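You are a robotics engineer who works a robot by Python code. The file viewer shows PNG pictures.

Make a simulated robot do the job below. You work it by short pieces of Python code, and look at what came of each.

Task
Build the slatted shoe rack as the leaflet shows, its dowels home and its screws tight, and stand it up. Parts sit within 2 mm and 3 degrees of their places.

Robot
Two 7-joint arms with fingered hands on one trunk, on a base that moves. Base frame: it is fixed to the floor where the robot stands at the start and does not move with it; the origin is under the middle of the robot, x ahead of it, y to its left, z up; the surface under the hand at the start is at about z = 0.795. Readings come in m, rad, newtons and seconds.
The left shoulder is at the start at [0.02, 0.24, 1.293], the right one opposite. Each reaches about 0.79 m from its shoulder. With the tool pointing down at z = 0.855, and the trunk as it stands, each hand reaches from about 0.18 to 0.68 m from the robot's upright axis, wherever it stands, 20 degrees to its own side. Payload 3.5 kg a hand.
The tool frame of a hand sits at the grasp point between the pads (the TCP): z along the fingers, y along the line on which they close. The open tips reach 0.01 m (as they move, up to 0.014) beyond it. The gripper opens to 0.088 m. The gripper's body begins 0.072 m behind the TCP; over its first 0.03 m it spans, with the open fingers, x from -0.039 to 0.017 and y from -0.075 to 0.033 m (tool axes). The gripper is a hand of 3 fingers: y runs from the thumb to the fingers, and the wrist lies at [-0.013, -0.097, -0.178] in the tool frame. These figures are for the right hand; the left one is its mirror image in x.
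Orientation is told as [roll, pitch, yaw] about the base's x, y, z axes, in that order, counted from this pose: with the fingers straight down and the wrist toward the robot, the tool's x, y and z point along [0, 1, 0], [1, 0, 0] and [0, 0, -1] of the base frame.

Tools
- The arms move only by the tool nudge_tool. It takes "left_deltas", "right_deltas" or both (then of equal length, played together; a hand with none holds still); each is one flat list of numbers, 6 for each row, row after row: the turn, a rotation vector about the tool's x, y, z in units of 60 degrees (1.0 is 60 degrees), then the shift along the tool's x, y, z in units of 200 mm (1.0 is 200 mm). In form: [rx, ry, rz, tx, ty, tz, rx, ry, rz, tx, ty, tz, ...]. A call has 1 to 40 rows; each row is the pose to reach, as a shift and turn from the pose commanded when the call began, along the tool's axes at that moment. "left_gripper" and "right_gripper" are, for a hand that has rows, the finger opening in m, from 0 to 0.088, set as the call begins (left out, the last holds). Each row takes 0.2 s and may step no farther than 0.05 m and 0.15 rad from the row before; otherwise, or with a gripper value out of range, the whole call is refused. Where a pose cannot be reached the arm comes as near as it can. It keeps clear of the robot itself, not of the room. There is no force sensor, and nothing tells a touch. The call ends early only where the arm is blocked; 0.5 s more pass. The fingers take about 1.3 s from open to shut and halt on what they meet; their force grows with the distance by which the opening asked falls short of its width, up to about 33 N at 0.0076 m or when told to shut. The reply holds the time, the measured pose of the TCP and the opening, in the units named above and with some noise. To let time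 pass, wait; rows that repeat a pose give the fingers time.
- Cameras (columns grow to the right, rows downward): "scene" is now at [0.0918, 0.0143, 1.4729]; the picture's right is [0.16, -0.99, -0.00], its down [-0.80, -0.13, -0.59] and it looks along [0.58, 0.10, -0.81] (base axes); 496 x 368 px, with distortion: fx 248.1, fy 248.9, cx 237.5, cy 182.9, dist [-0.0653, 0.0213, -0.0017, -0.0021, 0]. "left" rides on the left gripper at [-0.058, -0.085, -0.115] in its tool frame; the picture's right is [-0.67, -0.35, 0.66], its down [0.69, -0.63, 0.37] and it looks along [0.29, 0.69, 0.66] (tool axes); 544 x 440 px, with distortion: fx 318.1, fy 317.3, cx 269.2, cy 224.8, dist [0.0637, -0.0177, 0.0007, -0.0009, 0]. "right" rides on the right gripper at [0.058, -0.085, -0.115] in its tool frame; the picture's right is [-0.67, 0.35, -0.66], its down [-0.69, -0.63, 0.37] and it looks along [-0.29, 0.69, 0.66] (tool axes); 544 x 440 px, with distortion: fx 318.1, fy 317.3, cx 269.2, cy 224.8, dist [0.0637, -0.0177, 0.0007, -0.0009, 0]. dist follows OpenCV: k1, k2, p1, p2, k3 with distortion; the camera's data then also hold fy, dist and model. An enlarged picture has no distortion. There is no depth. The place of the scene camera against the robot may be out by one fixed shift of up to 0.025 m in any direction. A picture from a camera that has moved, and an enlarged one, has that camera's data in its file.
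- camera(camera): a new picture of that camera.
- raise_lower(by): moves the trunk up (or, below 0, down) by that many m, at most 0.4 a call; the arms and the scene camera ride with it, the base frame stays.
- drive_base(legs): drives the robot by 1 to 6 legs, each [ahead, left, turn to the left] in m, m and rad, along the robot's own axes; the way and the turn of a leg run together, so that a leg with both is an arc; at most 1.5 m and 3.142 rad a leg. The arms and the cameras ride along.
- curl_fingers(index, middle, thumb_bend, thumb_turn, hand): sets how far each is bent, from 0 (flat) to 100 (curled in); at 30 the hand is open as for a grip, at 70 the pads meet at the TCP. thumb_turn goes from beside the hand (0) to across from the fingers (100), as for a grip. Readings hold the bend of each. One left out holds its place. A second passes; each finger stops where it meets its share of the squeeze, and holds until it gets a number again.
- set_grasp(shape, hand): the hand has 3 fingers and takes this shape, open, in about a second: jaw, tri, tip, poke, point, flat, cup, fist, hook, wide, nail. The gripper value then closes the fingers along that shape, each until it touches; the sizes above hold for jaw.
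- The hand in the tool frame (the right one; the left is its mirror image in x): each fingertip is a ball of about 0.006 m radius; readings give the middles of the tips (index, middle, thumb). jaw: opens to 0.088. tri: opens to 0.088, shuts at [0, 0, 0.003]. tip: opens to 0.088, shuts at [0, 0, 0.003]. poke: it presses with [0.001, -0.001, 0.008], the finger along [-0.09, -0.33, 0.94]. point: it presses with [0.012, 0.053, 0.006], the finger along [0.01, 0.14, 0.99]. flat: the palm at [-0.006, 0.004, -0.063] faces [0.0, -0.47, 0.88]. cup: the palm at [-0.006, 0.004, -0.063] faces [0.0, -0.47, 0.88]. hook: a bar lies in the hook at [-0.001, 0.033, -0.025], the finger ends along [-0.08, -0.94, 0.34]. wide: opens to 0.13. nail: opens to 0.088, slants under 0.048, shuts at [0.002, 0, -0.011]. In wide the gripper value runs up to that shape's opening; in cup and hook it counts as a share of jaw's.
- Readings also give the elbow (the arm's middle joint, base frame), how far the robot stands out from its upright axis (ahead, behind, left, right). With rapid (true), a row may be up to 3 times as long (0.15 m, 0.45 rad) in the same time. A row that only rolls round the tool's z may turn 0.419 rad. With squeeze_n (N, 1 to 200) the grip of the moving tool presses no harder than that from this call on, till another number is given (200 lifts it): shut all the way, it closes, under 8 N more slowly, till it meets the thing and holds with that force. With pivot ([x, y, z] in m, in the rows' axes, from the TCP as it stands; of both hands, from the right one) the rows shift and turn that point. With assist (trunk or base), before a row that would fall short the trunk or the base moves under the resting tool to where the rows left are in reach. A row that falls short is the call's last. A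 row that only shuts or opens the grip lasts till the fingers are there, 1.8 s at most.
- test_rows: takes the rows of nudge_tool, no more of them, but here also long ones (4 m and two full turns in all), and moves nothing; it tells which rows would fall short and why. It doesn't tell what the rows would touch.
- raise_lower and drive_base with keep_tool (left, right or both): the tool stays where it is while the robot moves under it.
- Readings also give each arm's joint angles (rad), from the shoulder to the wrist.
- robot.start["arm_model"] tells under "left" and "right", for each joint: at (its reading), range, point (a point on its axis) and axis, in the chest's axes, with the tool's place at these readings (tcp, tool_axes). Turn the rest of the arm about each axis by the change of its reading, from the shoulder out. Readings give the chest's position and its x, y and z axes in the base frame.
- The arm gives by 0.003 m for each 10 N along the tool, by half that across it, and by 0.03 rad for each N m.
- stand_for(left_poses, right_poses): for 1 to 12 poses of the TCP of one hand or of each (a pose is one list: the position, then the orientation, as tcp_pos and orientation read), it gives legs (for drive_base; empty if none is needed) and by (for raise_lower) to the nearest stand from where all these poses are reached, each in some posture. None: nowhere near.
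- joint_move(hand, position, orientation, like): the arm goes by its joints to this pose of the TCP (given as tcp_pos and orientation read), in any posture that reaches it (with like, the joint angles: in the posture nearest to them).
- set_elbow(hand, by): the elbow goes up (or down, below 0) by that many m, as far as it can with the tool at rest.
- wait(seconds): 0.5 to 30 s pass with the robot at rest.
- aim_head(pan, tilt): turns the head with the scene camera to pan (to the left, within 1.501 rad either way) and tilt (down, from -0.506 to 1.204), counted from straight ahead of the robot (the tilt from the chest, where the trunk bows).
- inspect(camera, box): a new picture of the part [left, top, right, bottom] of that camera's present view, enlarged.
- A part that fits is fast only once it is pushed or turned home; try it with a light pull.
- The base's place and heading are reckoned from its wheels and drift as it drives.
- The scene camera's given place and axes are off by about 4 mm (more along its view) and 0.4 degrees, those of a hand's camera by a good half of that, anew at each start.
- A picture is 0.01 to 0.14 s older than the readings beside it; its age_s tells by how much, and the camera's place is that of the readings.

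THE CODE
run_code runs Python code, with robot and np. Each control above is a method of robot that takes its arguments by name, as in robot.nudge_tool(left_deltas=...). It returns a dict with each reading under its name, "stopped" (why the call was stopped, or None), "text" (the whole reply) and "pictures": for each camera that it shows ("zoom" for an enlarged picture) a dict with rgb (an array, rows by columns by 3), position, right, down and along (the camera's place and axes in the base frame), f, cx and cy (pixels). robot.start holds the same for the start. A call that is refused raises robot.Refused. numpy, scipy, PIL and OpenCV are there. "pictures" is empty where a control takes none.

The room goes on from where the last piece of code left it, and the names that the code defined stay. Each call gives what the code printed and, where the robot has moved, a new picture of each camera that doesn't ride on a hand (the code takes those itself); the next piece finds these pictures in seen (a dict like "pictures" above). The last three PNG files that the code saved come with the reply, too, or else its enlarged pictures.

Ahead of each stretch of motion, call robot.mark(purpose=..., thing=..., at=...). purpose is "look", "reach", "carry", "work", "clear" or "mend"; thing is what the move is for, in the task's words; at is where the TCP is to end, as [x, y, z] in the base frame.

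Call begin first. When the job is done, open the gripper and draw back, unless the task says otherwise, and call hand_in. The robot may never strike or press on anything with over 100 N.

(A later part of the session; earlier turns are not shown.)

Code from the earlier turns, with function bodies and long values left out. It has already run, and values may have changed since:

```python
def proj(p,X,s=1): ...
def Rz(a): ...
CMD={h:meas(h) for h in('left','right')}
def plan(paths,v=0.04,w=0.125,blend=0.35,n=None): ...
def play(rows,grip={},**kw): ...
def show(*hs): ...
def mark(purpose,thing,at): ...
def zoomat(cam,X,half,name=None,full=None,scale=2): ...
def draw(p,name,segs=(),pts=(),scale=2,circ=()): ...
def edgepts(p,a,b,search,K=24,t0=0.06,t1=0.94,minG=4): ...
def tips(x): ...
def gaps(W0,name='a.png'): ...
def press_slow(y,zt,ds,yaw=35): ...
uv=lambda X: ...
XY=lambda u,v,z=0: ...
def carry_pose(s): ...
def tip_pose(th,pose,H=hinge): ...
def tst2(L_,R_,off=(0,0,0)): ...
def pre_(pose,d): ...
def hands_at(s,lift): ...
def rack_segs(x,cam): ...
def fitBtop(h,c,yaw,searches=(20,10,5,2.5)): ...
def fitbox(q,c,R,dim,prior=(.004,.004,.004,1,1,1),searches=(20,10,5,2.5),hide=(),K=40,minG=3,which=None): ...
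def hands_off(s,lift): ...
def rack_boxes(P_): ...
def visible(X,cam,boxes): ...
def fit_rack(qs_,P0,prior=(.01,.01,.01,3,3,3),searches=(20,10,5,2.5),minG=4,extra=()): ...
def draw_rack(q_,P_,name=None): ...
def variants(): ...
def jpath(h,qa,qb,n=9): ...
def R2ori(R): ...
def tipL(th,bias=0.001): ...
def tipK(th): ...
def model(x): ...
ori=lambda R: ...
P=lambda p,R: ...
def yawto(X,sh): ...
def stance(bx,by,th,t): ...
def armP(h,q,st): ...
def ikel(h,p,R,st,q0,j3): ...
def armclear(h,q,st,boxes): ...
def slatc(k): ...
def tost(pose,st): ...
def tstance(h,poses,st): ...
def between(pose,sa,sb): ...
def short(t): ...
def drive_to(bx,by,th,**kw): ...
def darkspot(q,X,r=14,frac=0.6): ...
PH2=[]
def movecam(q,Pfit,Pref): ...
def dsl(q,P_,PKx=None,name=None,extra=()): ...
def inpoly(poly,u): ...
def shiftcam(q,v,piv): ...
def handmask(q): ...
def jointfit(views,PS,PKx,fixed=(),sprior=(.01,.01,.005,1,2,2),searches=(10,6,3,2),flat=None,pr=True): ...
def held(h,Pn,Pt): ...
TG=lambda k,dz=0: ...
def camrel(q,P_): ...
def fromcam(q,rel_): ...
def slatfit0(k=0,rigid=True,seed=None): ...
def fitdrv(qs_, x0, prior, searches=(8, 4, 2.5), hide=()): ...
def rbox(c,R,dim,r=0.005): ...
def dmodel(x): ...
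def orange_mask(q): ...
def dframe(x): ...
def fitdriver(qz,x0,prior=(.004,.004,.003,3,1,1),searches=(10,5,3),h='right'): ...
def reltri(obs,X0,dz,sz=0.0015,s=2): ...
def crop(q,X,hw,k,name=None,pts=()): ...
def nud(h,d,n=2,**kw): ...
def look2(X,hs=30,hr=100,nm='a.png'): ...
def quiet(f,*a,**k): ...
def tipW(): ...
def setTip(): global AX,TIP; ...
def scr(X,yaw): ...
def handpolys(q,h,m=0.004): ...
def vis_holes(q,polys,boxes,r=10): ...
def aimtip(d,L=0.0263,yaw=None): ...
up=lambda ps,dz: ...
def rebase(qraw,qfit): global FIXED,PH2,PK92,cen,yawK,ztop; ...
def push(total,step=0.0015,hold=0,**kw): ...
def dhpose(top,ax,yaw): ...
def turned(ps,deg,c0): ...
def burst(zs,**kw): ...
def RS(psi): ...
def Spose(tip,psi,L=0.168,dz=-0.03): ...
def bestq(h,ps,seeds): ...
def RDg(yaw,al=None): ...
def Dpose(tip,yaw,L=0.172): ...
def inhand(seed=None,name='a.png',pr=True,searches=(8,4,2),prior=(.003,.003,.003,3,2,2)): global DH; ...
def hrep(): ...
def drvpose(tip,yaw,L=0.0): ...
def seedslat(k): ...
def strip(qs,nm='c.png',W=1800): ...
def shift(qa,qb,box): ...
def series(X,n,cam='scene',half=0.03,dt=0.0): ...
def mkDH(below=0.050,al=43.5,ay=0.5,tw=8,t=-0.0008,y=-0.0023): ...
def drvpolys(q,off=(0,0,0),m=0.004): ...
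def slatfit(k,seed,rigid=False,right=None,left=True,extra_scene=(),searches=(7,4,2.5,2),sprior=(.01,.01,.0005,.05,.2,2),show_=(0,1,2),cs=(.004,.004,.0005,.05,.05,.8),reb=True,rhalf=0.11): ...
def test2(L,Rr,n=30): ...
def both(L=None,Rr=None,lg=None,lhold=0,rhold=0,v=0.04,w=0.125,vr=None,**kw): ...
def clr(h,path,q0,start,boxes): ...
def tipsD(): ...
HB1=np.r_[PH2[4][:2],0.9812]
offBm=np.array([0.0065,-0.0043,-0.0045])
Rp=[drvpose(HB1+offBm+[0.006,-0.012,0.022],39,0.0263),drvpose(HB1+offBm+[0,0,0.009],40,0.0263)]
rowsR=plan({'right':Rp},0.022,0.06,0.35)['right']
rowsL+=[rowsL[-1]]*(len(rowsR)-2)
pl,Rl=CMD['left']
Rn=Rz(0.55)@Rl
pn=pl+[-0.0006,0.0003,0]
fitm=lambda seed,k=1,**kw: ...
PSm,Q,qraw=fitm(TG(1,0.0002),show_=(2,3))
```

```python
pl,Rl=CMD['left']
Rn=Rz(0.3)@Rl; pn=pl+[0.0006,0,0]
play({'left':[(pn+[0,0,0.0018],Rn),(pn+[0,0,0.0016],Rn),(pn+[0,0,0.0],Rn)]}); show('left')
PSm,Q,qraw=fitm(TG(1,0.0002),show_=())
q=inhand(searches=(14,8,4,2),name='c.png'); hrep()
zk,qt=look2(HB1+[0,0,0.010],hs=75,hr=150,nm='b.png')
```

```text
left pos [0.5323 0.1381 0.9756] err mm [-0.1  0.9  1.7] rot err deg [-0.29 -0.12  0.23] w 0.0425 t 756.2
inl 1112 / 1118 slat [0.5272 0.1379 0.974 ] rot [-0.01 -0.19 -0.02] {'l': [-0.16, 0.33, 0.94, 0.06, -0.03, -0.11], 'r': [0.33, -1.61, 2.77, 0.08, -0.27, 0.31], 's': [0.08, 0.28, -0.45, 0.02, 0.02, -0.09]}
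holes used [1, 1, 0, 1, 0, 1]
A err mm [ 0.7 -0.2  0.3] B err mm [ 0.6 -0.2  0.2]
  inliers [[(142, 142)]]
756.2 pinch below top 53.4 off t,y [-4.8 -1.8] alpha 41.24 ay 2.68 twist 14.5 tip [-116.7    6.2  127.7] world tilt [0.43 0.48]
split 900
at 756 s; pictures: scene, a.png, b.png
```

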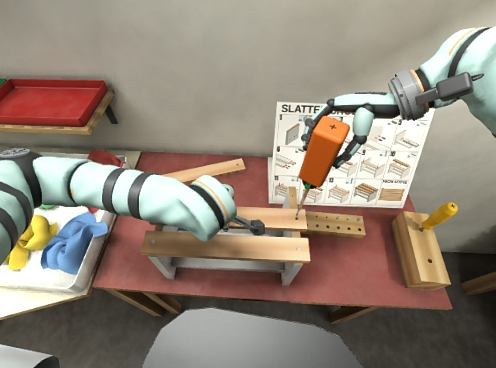

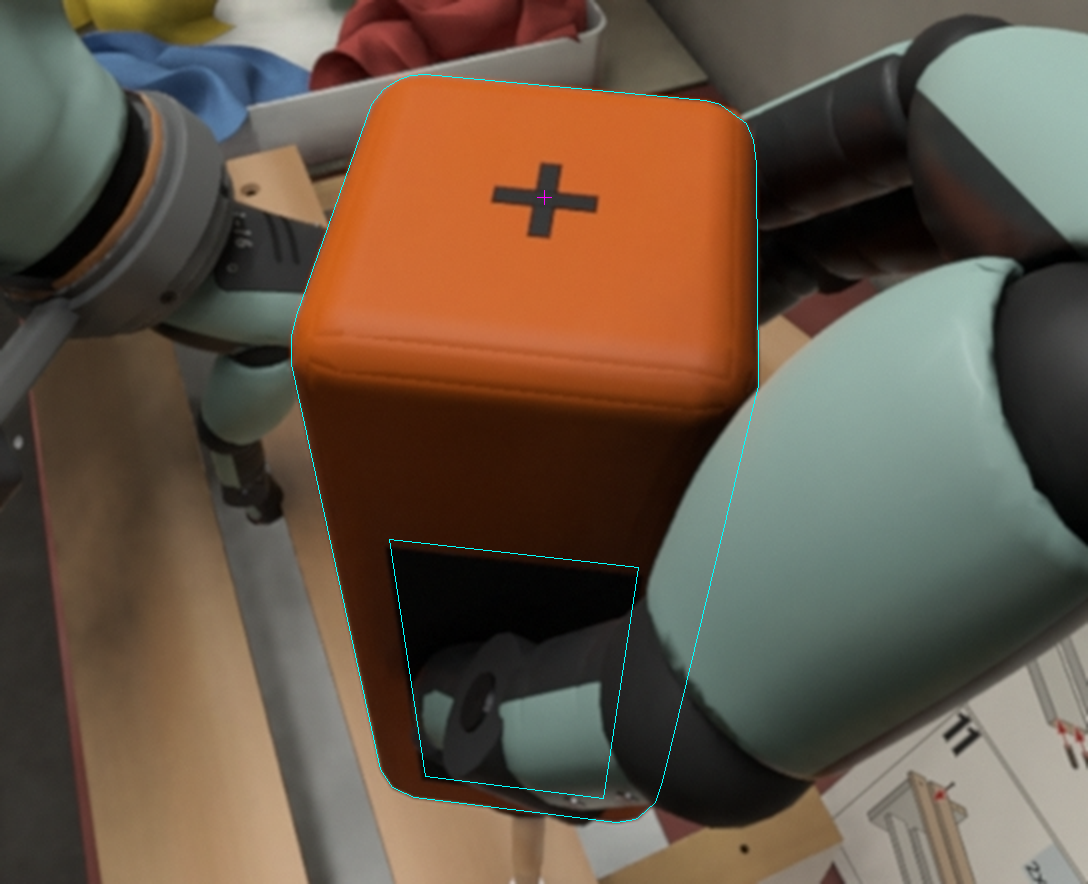

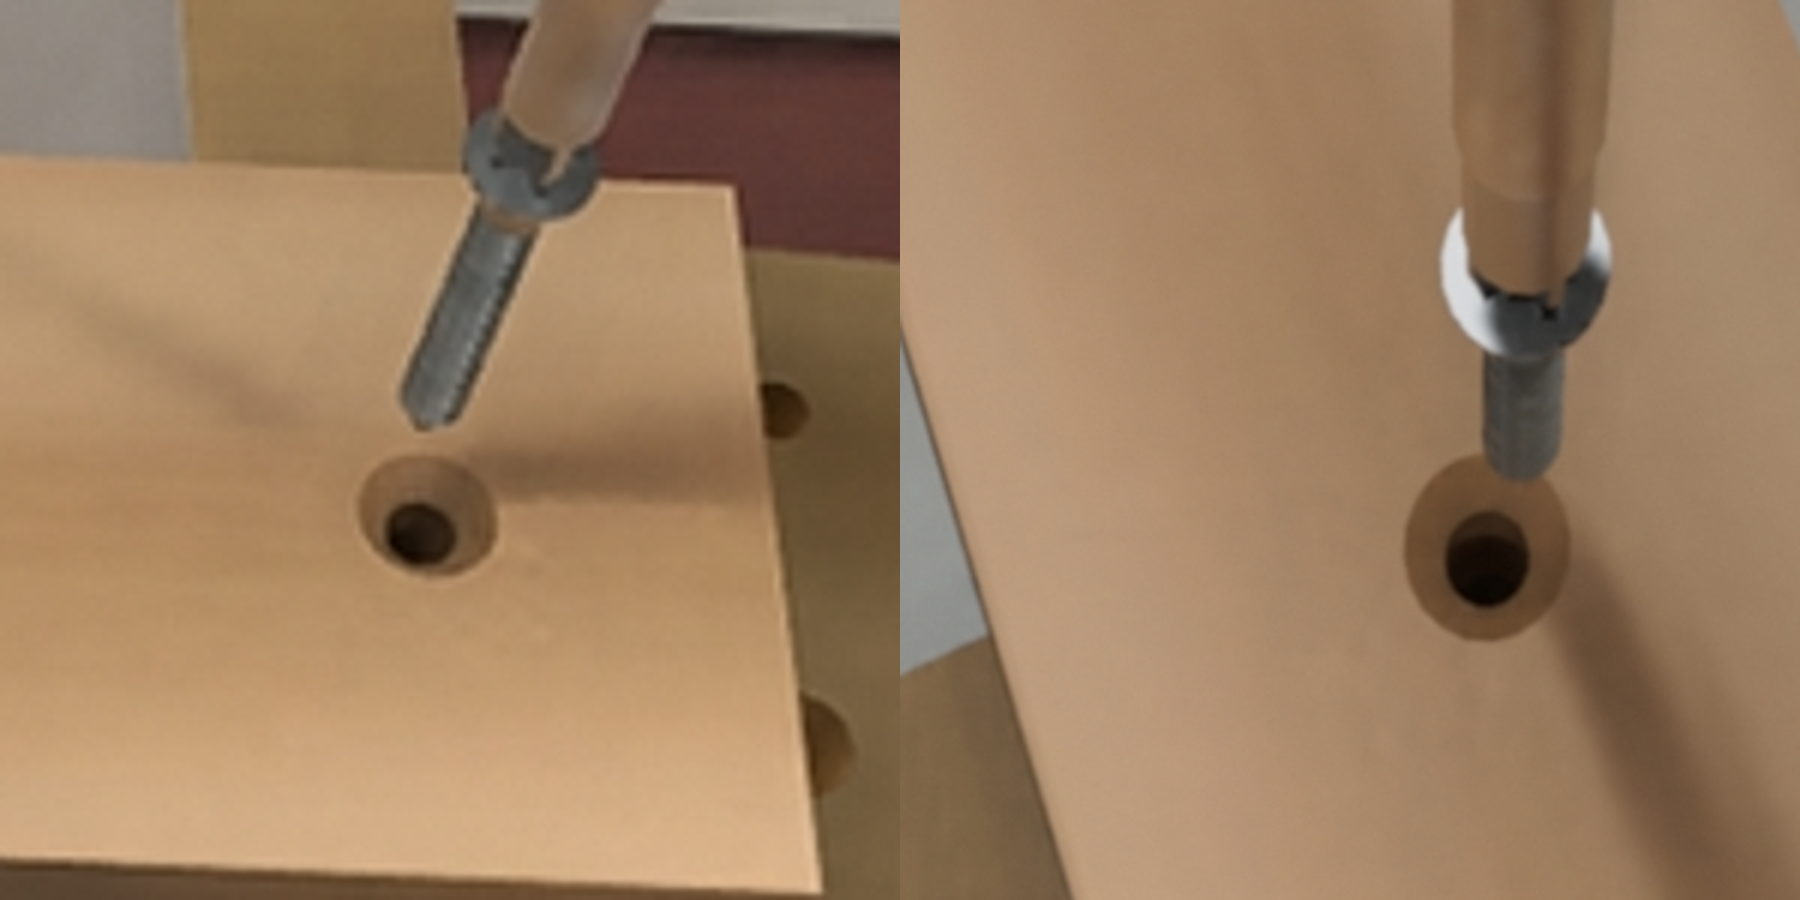

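```python
dl=reltri([(zk,(427,515),(429,403),3),(qt,(587,547),(623,440),4)],HB1,0.009,sz=0.003,s=1)
p,R=CMD['right']; pc=p-dl; pl,Rl=CMD['left']
mark('work','screw 3 in the middle slat',pc-[0,0,0.035])
rr=[(pc+[0,0,z/1000],R) for z in (dl[2]*1000-2,4,1,-2,-6,-10,-14)]
play({'right':rr,'left':[(pl+[-0.0005,0.0001,0],Rl)]*len(rr)}); show('right')
q=inhand(searches=(14,8,4,2)); hrep()
zk,qt=look2(HB1+[0,0,0.008],hs=64,hr=150,nm='b.png')
```

```text
delta mm [2.59 1.21 9.53] res [-0.   0.   0.   0.   0.2]
right pos [ 0.5131 -0.0128  1.1602] err mm [-1.7 -0.2 -0.8] rot err deg [-0.07  0.05  0.16] w 0.0356 t 758.2
  inliers [[(143, 143)]]
758.2 pinch below top 53.7 off t,y [-4.6 -1.9] alpha 41.47 ay 2.51 twist 14.1 tip [-116.8    5.6  127.1] world tilt [0.45 0.2 ]
split 896
at 758 s; pictures: scene, a.png, b.png
```

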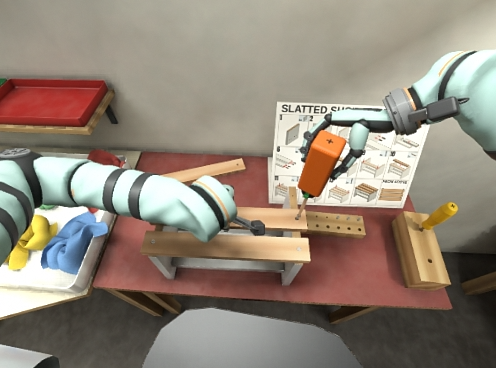

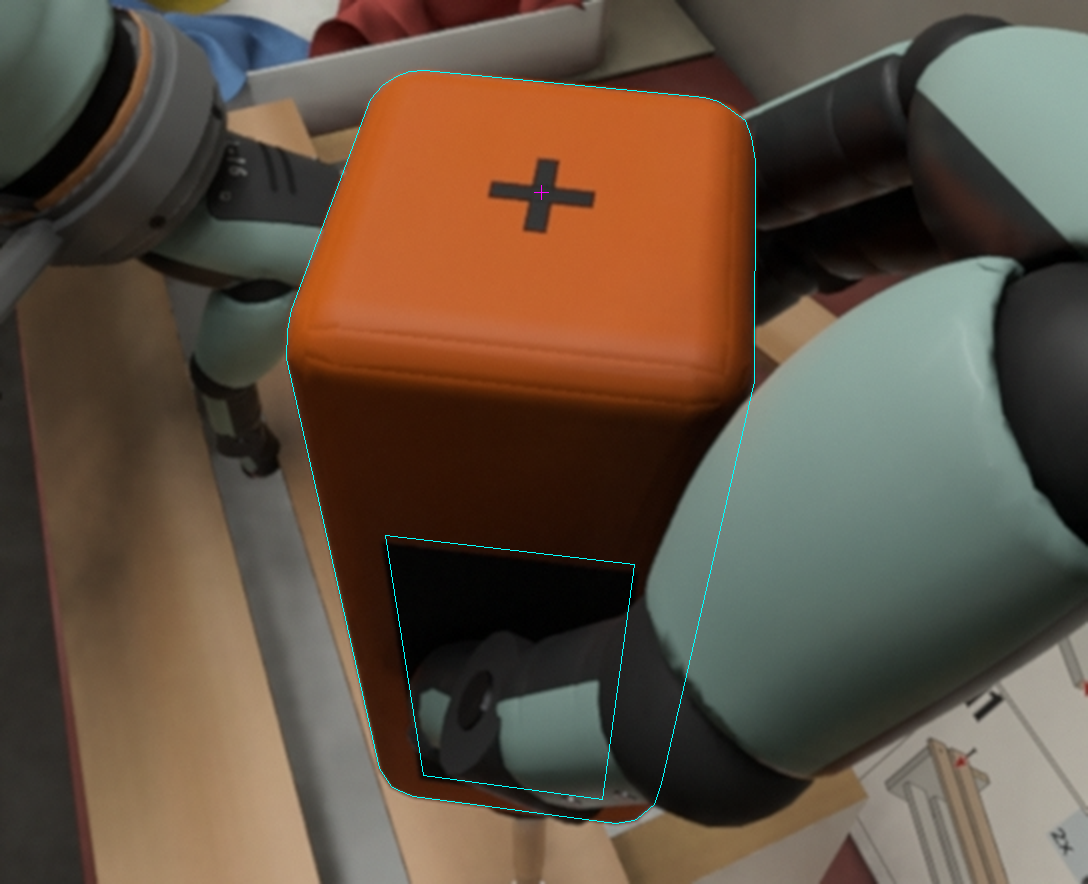

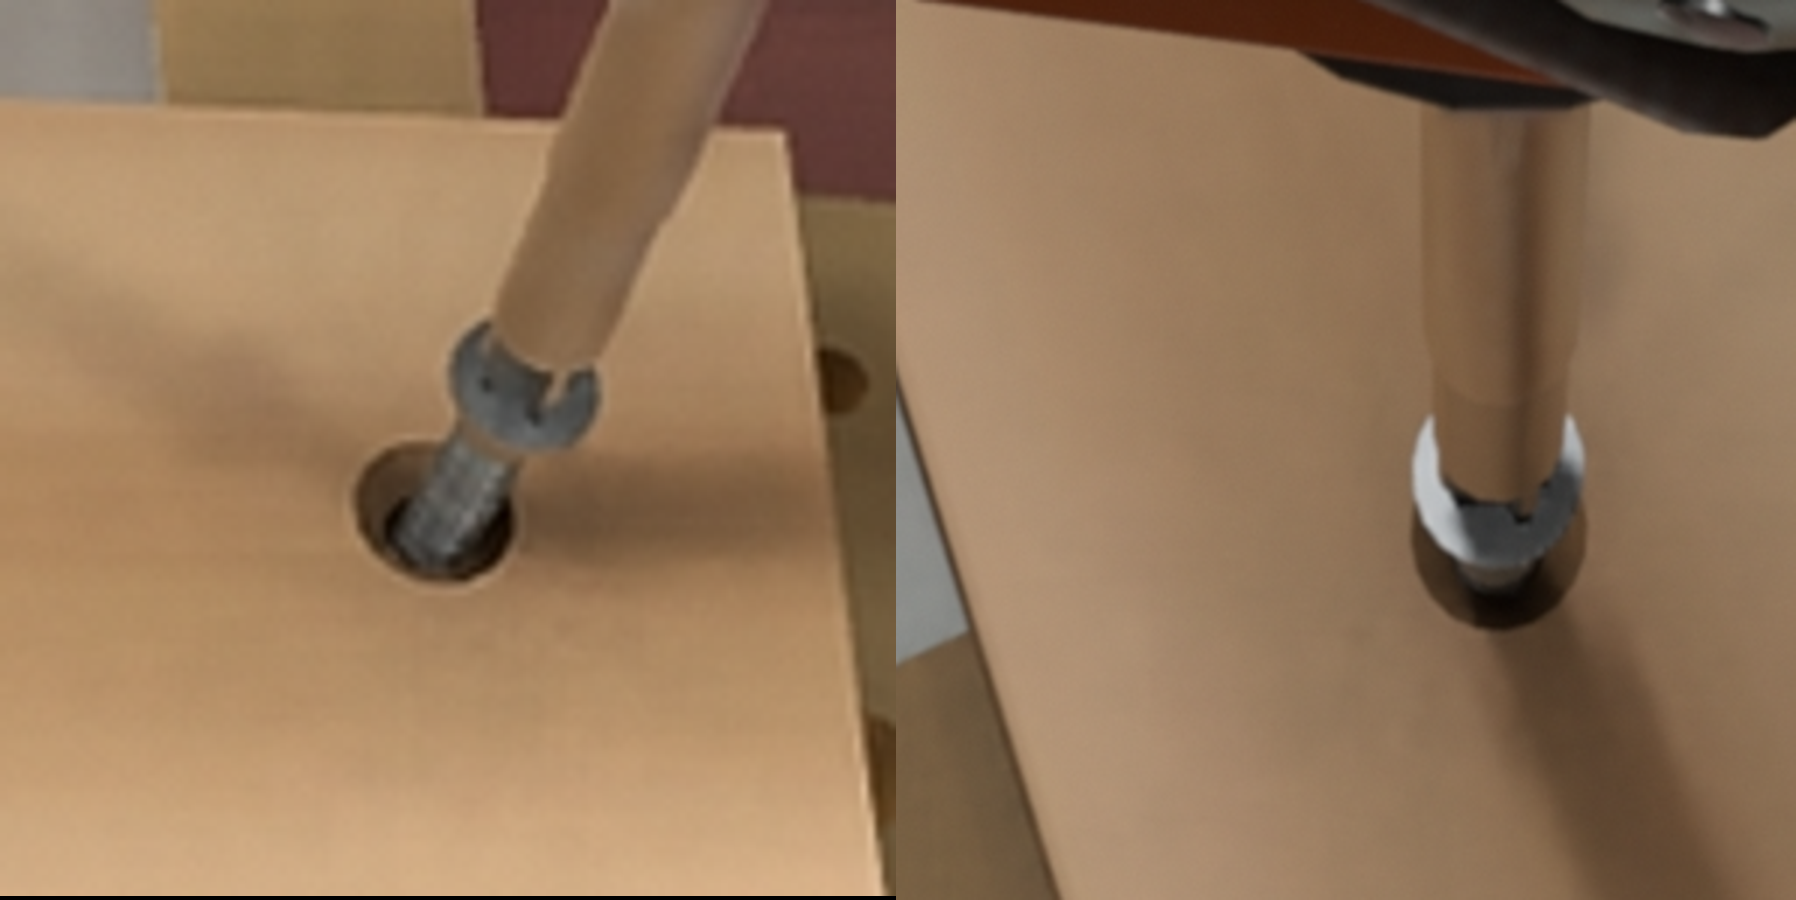

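```python
dh=reltri([(zk,(435,510),(523,385),3),(qt,(603,535),(603,470),4)],HB1,0.0145,sz=0.002,s=1)
p,R=CMD['right']; p0,R0s=p-np.r_[dh[:2],0]+[0.0002,0.0005,0],R
burst([1,3,5,7,8,8.5,9,9.3,9.6,9.9,10.2,10.5,10.8,11.1],squeeze_n=200)
zk,qt=look2(HB1+[0,0,0.008],hs=64,hr=150,nm='b.png')
q=inhand(searches=(14,8,4,2)); hrep()
```

```text
delta mm [-0.95 -1.38 15.44] res [-0.4 -0.4 -0.2  0.5  0.5]
right pos [ 0.5145 -0.0108  1.1542] err mm [-1.4 -0.1  4.3] rot err deg [ 0.08 -0.13  0.38] w 0.0362 t 761.0
[[0.0068, 0.0223, 0.0032], [-0.0096, 0.0261, 0.0041], [-0.0056, -0.0256, 0.0011]]
split 896
  inliers [[(146, 147)]]
761.0 pinch below top 55.6 off t,y [-4.5 -1.6] alpha 41.37 ay 2.22 twist 16.1 tip [-115.3    4.9  126. ] world tilt [0.17 0.09]
at 762 s; pictures: scene, b.png, a.png
```

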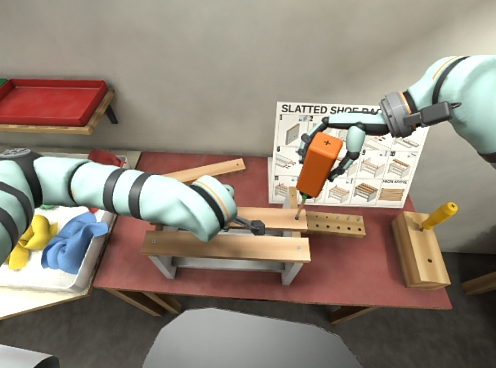

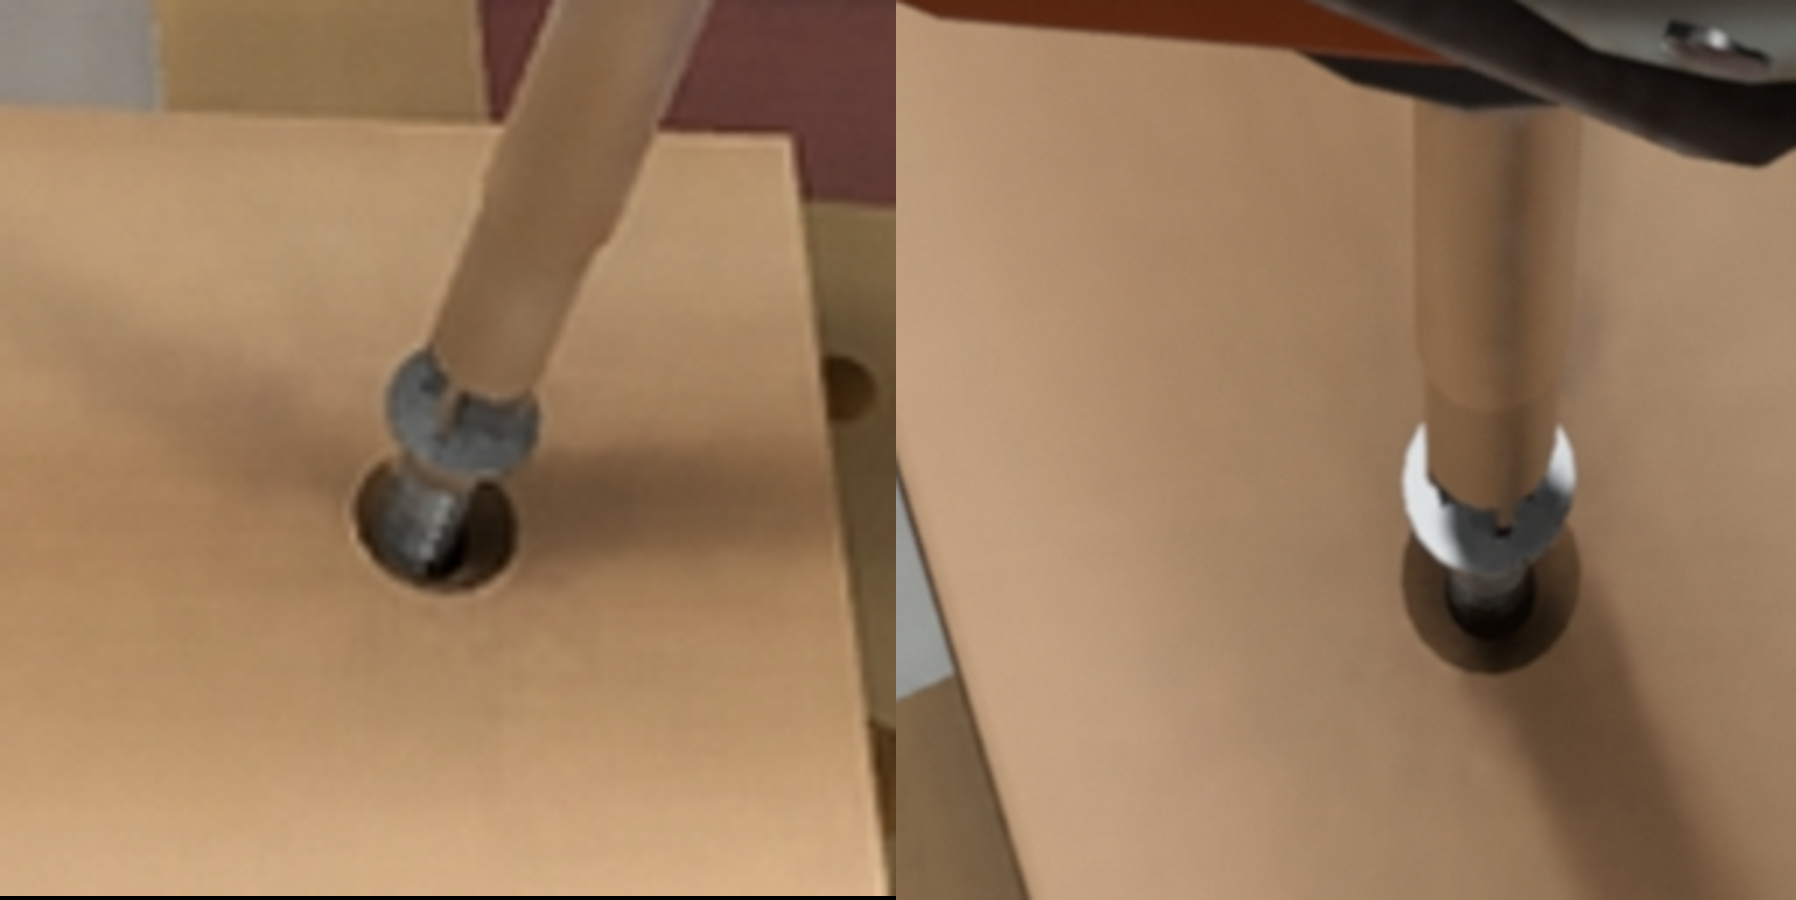

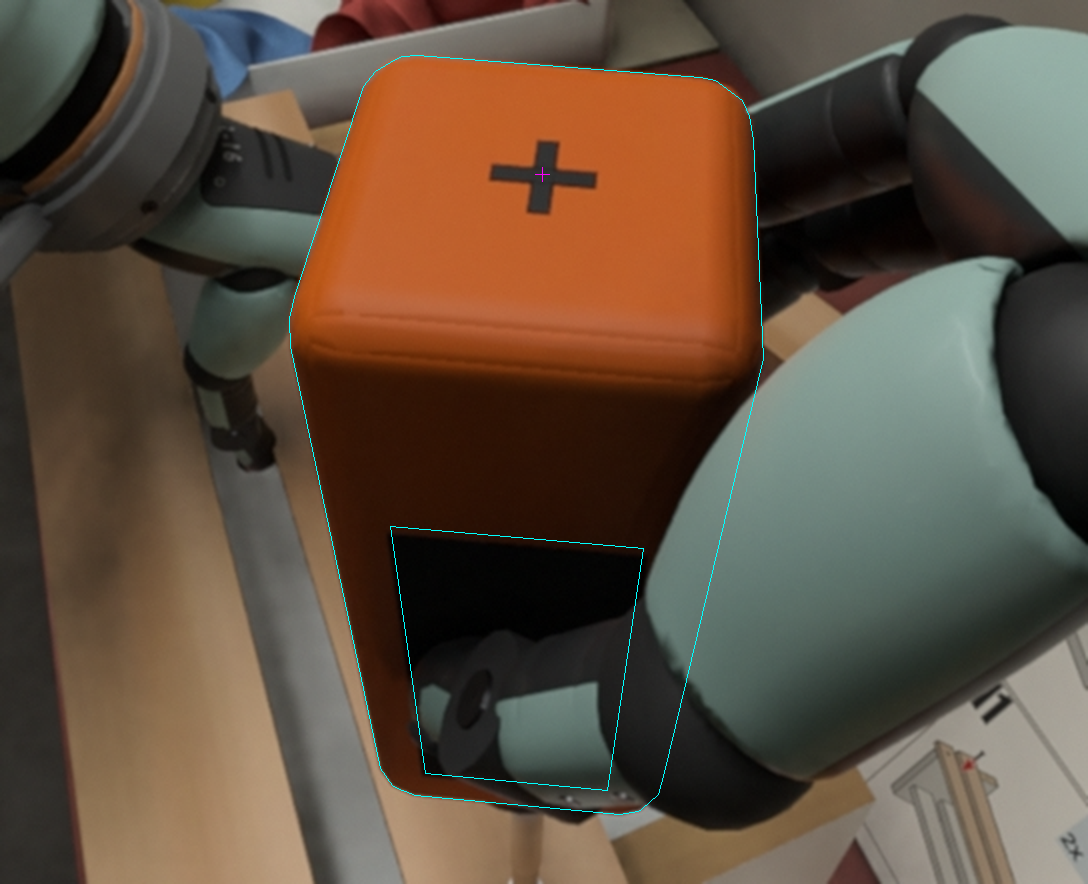

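```python
dh=reltri([(zk,(436,520),(464,412),3),(qt,(595,578),(593,478),4)],HB1,0.011,sz=0.002,s=1)
p0=p0-np.r_[dh[:2],0]*0.6
burst(list(np.r_[12.5,np.linspace(13.5,21,22)]))
zk,qt=look2(HB1+[0,0,0.002],hs=30,hr=100,nm='b.png')
q=inhand(searches=(14,8,4,2)); hrep()
```

```text
delta mm [ 0.17  0.8  11.63] res [-0.3 -0.4 -0.2  0.5  0.3]
right pos [ 0.5149 -0.0107  1.1473] err mm [-0.9  0.5  7.3] rot err deg [ 0.08 -0.13  0.61] w 0.037 t 771.0
[[0.0068, 0.0223, 0.0032], [-0.008, 0.0264, 0.004], [-0.0056, -0.0256, 0.0011]]
split 900
  inliers [[(150, 150)]]
771.0 pinch below top 57.4 off t,y [-4.3 -1.4] alpha 41.26 ay 2.15 twist 19.0 tip [-113.7    4.9  124.9] world tilt [0.04 0.13]
at 772 s; pictures: scene, b.png, a.png
```

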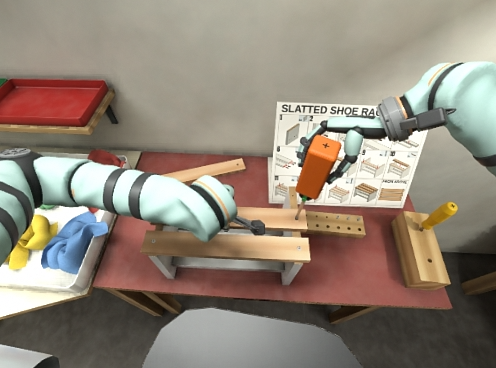

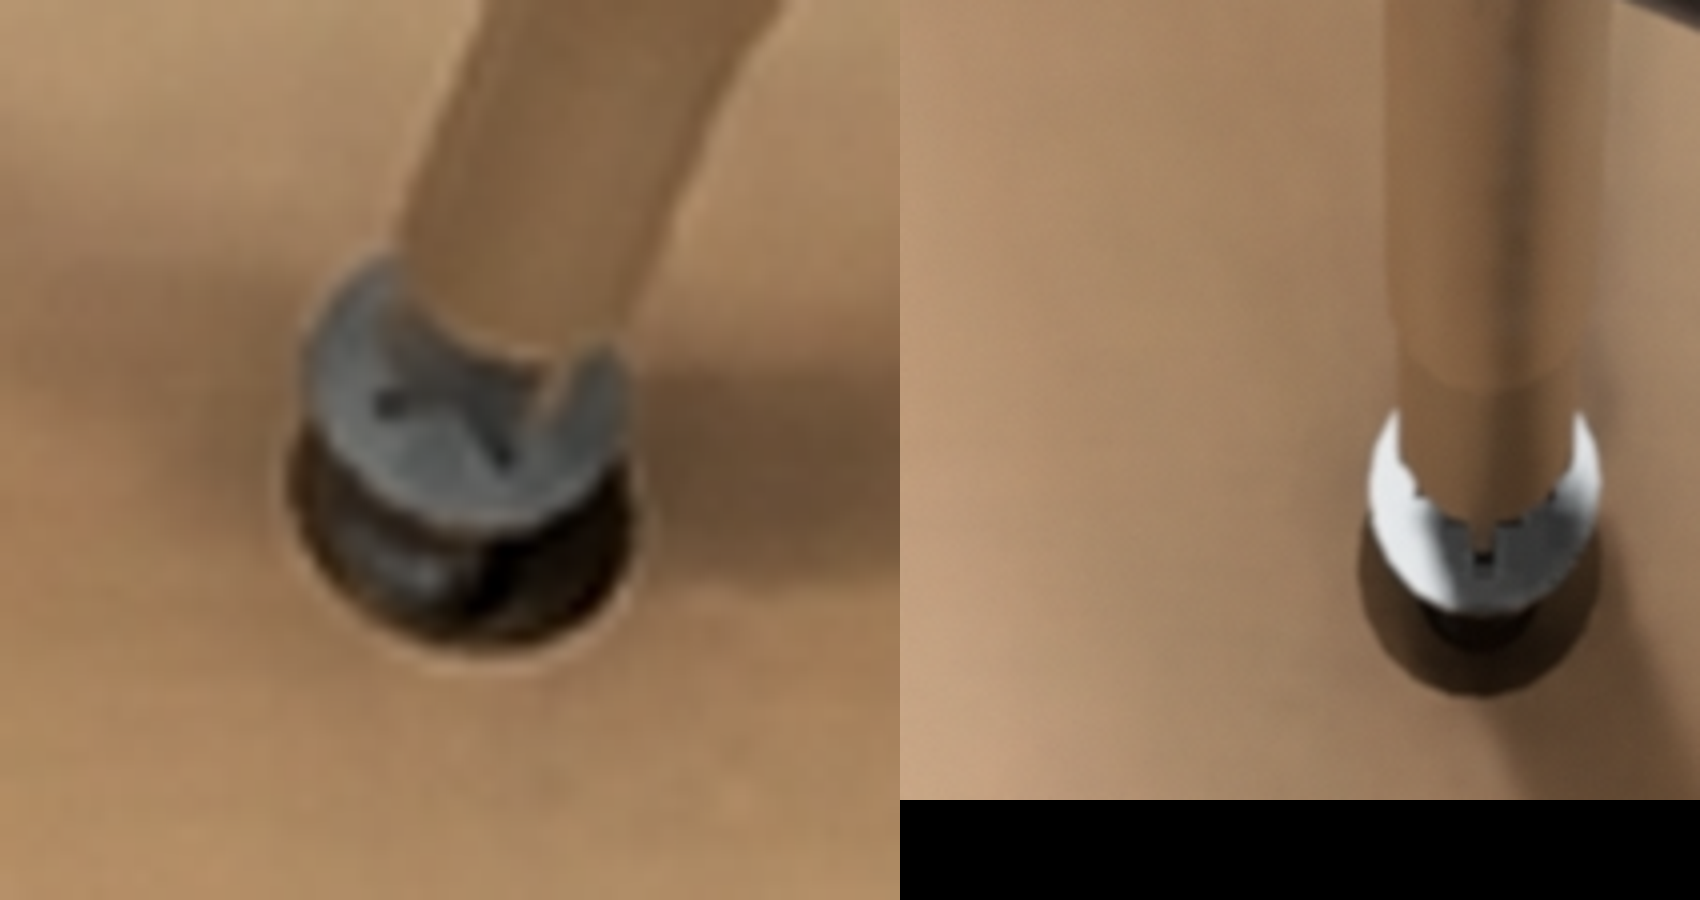

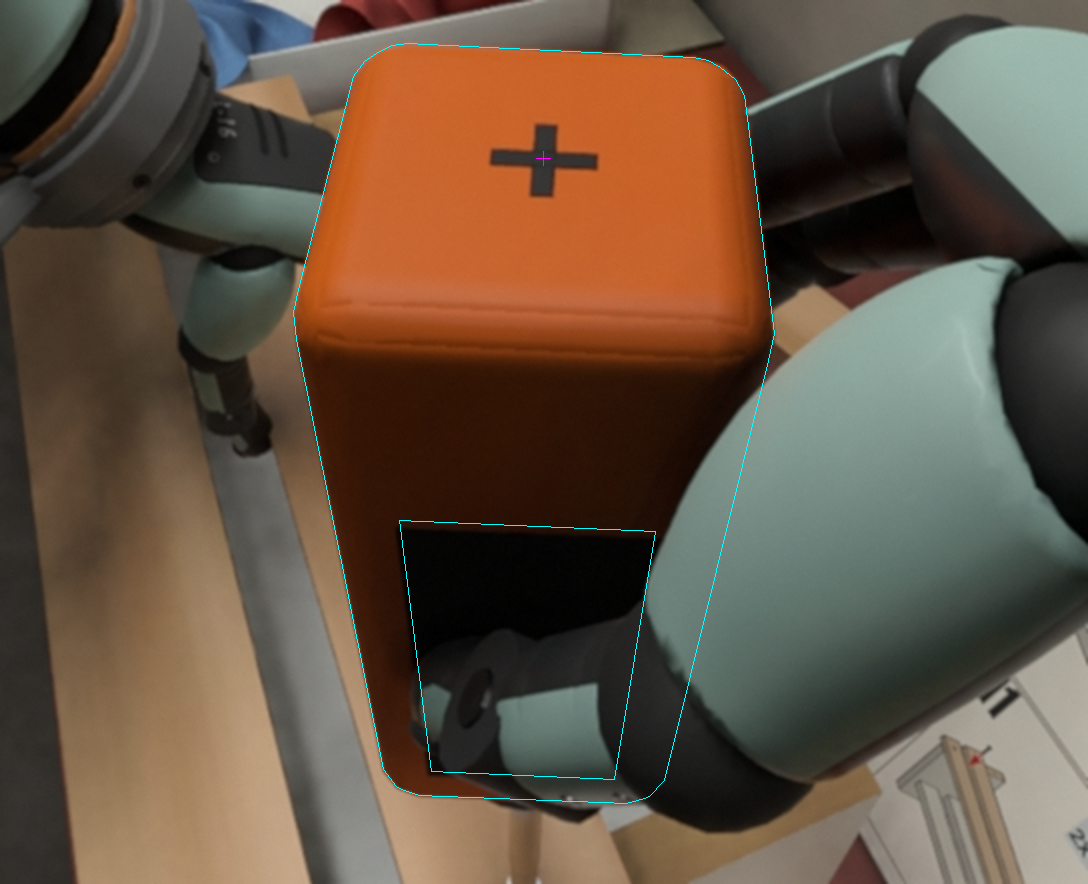

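```python
dh=reltri([(zk,(462,512),(468,395),4),(qt,(580,565),(585,488),4)],HB1,0.004,sz=0.002,s=1)
PSm,Q,qraw=slatfit(1,PSm,right=None,extra_scene=[(PH2[1]+[-0.04,-0.02,0],0.07,12),(PH2[4]+[0.0,0.0,0.01],0.07,12)],searches=(10,5,3,2),sprior=(.01,.01,.0005,.1,.3,2),show_=(2,3))
zk,qt=look2(HB1+[0,0,0.002],hs=30,hr=100,nm='c.png')
```

```text
delta mm [0.54 0.73 5.11] res [ 0.   0.1  0.1 -0.1  0.6]
inl 847 / 849 slat [0.5261 0.1381 0.9741] rot [-0.02 -0.3  -0.03] {'l': [-0.17, 0.12, 2.07, 0.0, -0.04, 0.18], 's': [0.12, 0.45, -0.33, 0.0, 0.02, -0.06]}
holes used [0, 0, 0, 0, 0]
A err mm [-0.4  0.   0.4] B err mm [-0.5 -0.   0.4]
split 900
at 773 s; pictures: a.png, b.png, c.png
```

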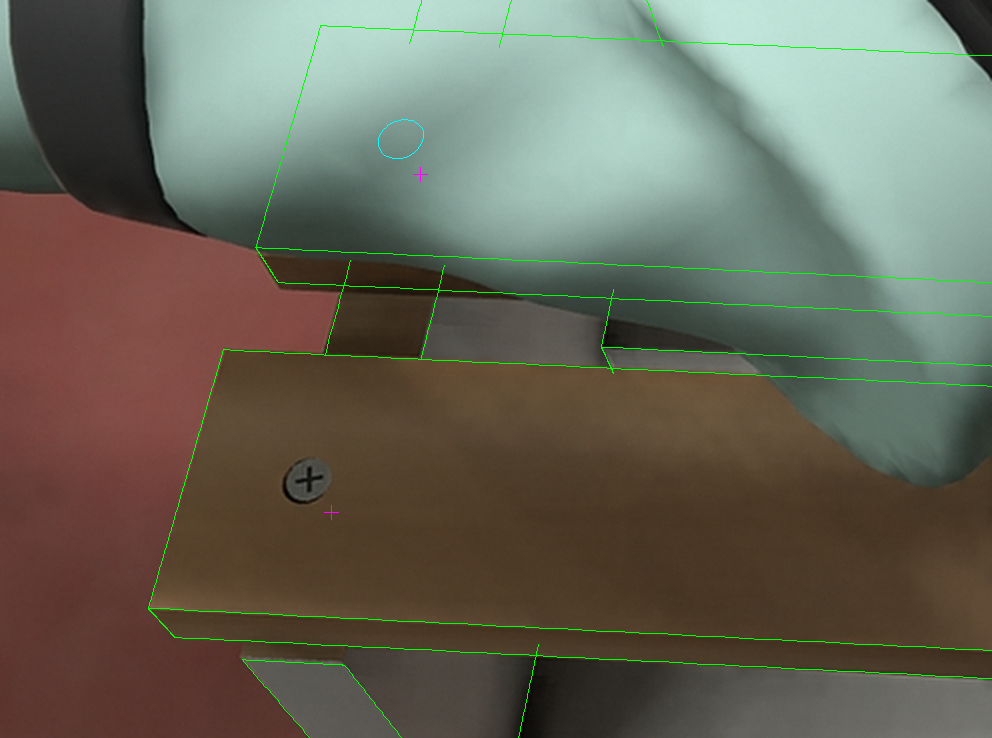

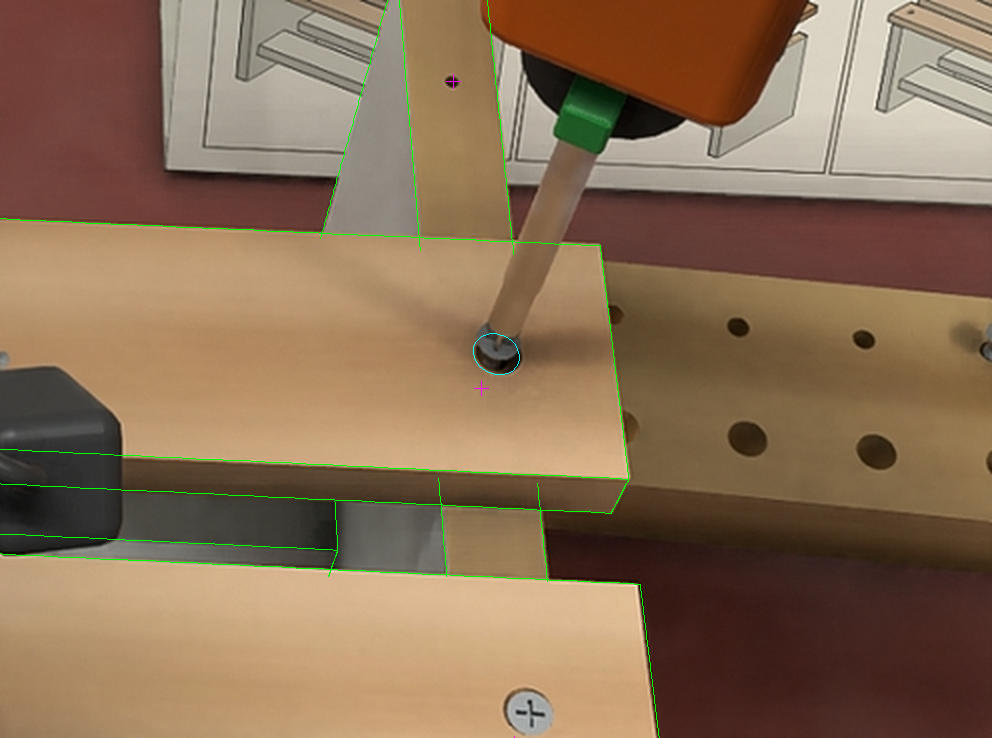

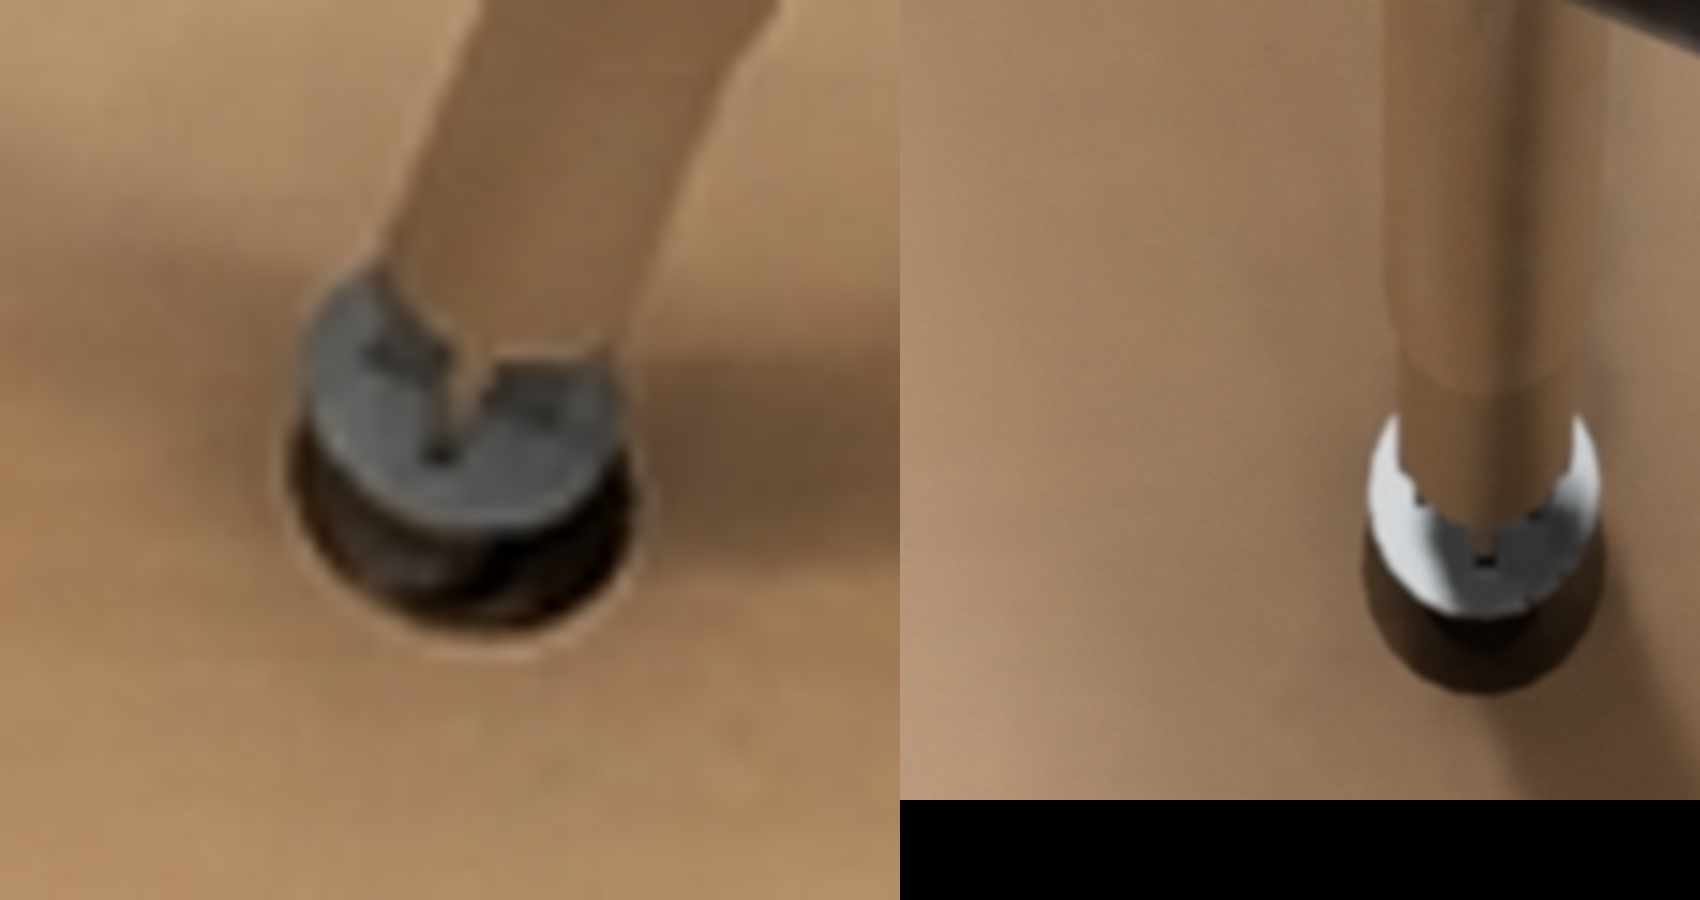

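```python
def edgeoff(q,c,R,x,z,y0,y1,se=8,minG=1.5):
    """offset (mm, along the slat's x) of the edge at local (x,z) between y0 and y1"""
    a,b=c+R@[x,y0,z],c+R@[x,y1,z]; E=edgepts(q,a,b,se,K=24,minG=minG); o=[]
    for t,u,n in E:
        X=a+(b-a)*t; u0=proj(q,X)[0]; g=(proj(q,X+R[:,0]*0.001)[0]-u0)@n; o.append((u-u0)@n/g)
    return (np.median(o),np.percentile(o,75)-np.percentile(o,25),len(o)) if o else (np.nan,0,0)
def gaps(k):
    out=[]; c,R=TG(k,0.0002); cf,Rf=TG(k-1,0.0002)
    for nm,X,y0,y1 in (('A',PH2[k]+[-0.04,-0.0,0],0.128,0.168),('B',PH2[3+k]+[-0.03,0,0],-0.168,-0.11)):
        q=zoomat('scene',X,0.05); m=edgeoff(q,c,R,-0.02385,-0.00715,y0,y1); f=edgeoff(q,cf,Rf,0.02385,0.00715,y0,y1)
        print(nm,'slat edge',np.round(m,2),'fixed slat edge',np.round(f,2),'rel %.2f'%(m[0]-f[0])); out.append(q)
        draw(q,'a.png' if nm=='A' else 'b.png',segs=[(c+R@[-0.02385,y0,-0.00715],c+R@[-0.02385,y1,-0.00715]),(cf+Rf@[0.02385,y0,0.00715],cf+Rf@[0.02385,y1,0.00715])])
gaps(1); show('left')
```

```text
A slat edge [-1.55  0.1  24.  ] fixed slat edge [ 0.29  0.   24.  ] rel -1.84
B slat edge [-0.1  0.2 24. ] fixed slat edge [ 0.77  0.02 24.  ] rel -0.87
left pos [0.5315 0.1378 0.9757] err mm [-0.4  0.5  1.8] rot err deg [-0.13 -0.25  0.11] w 0.0425 t 771.0
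at 773 s; pictures: a.png, b.png
```

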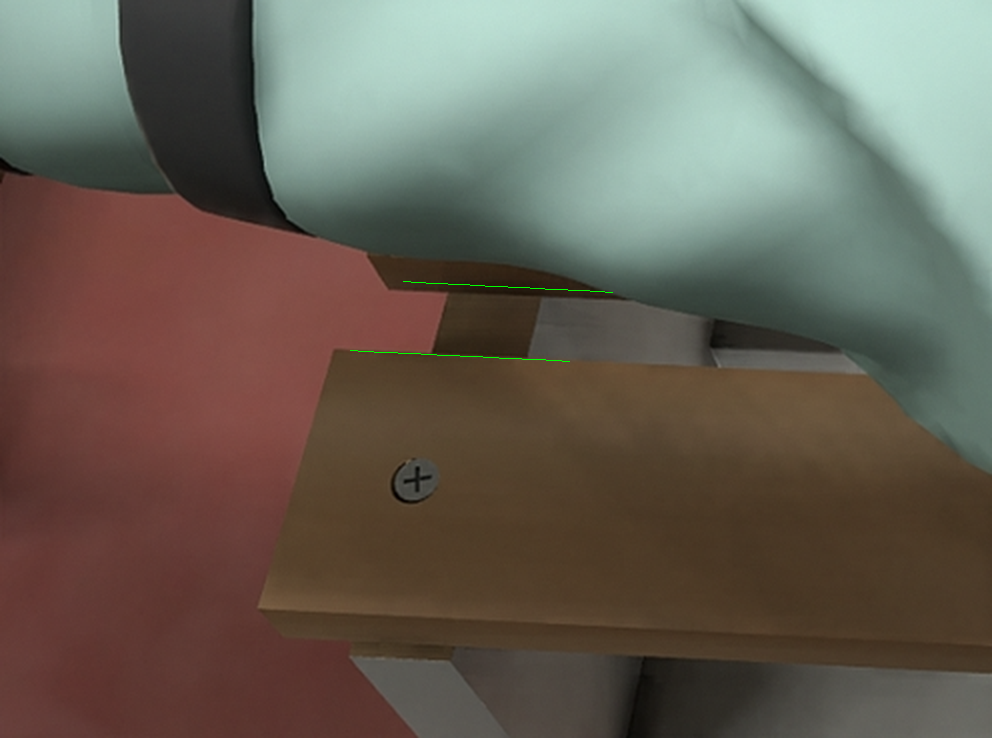

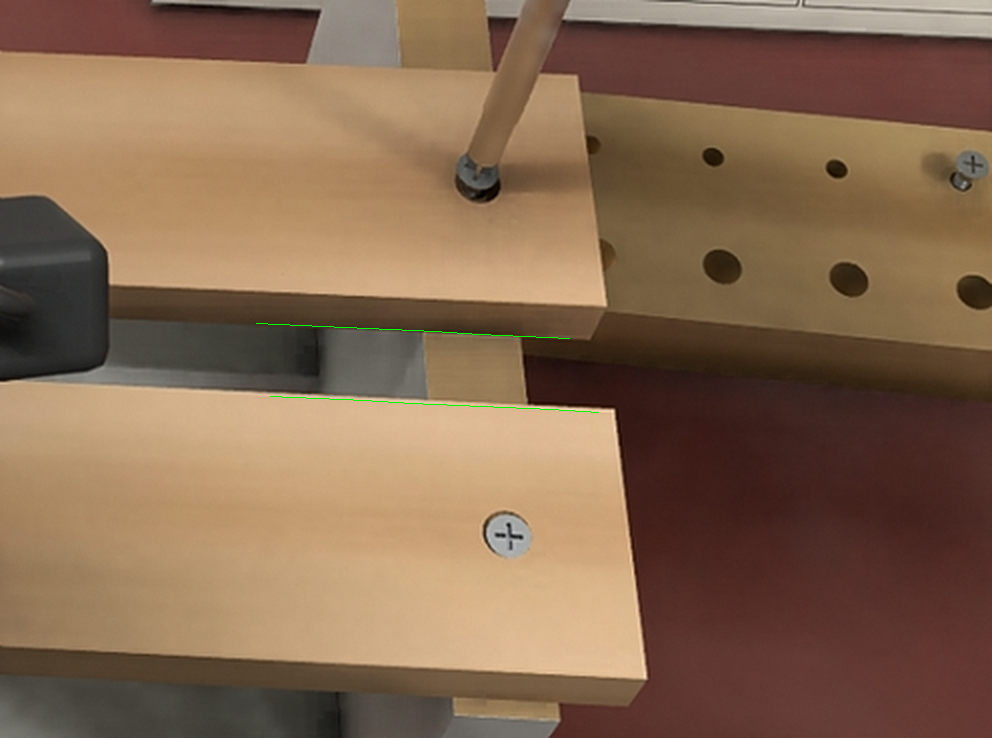

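```python
pl,Rl=CMD['left']; mark('mend','middle slat',pl)
play({'left':[(pl+[0.0011,-0.0001,0.0003],Rz(-0.15)@Rl)]*2}); show('left','right')
gaps(1)
```

```text
left pos [0.532  0.1378 0.9764] err mm [-1.   0.6  2.2] rot err deg [-0.31 -0.23  0.27] w 0.0418 t 773.5
right pos [ 0.516  -0.01    1.1462] err mm [0.2 1.2 6.2] rot err deg [ 0.08 -0.13  0.61] w 0.0361 t 773.5
A slat edge [-0.83  0.1  24.  ] fixed slat edge [ 0.49  0.   24.  ] rel -1.31
B slat edge [ 0.81  0.2  24.  ] fixed slat edge [ 0.67  0.   24.  ] rel 0.14
at 774 s; pictures: scene, a.png, b.png
```

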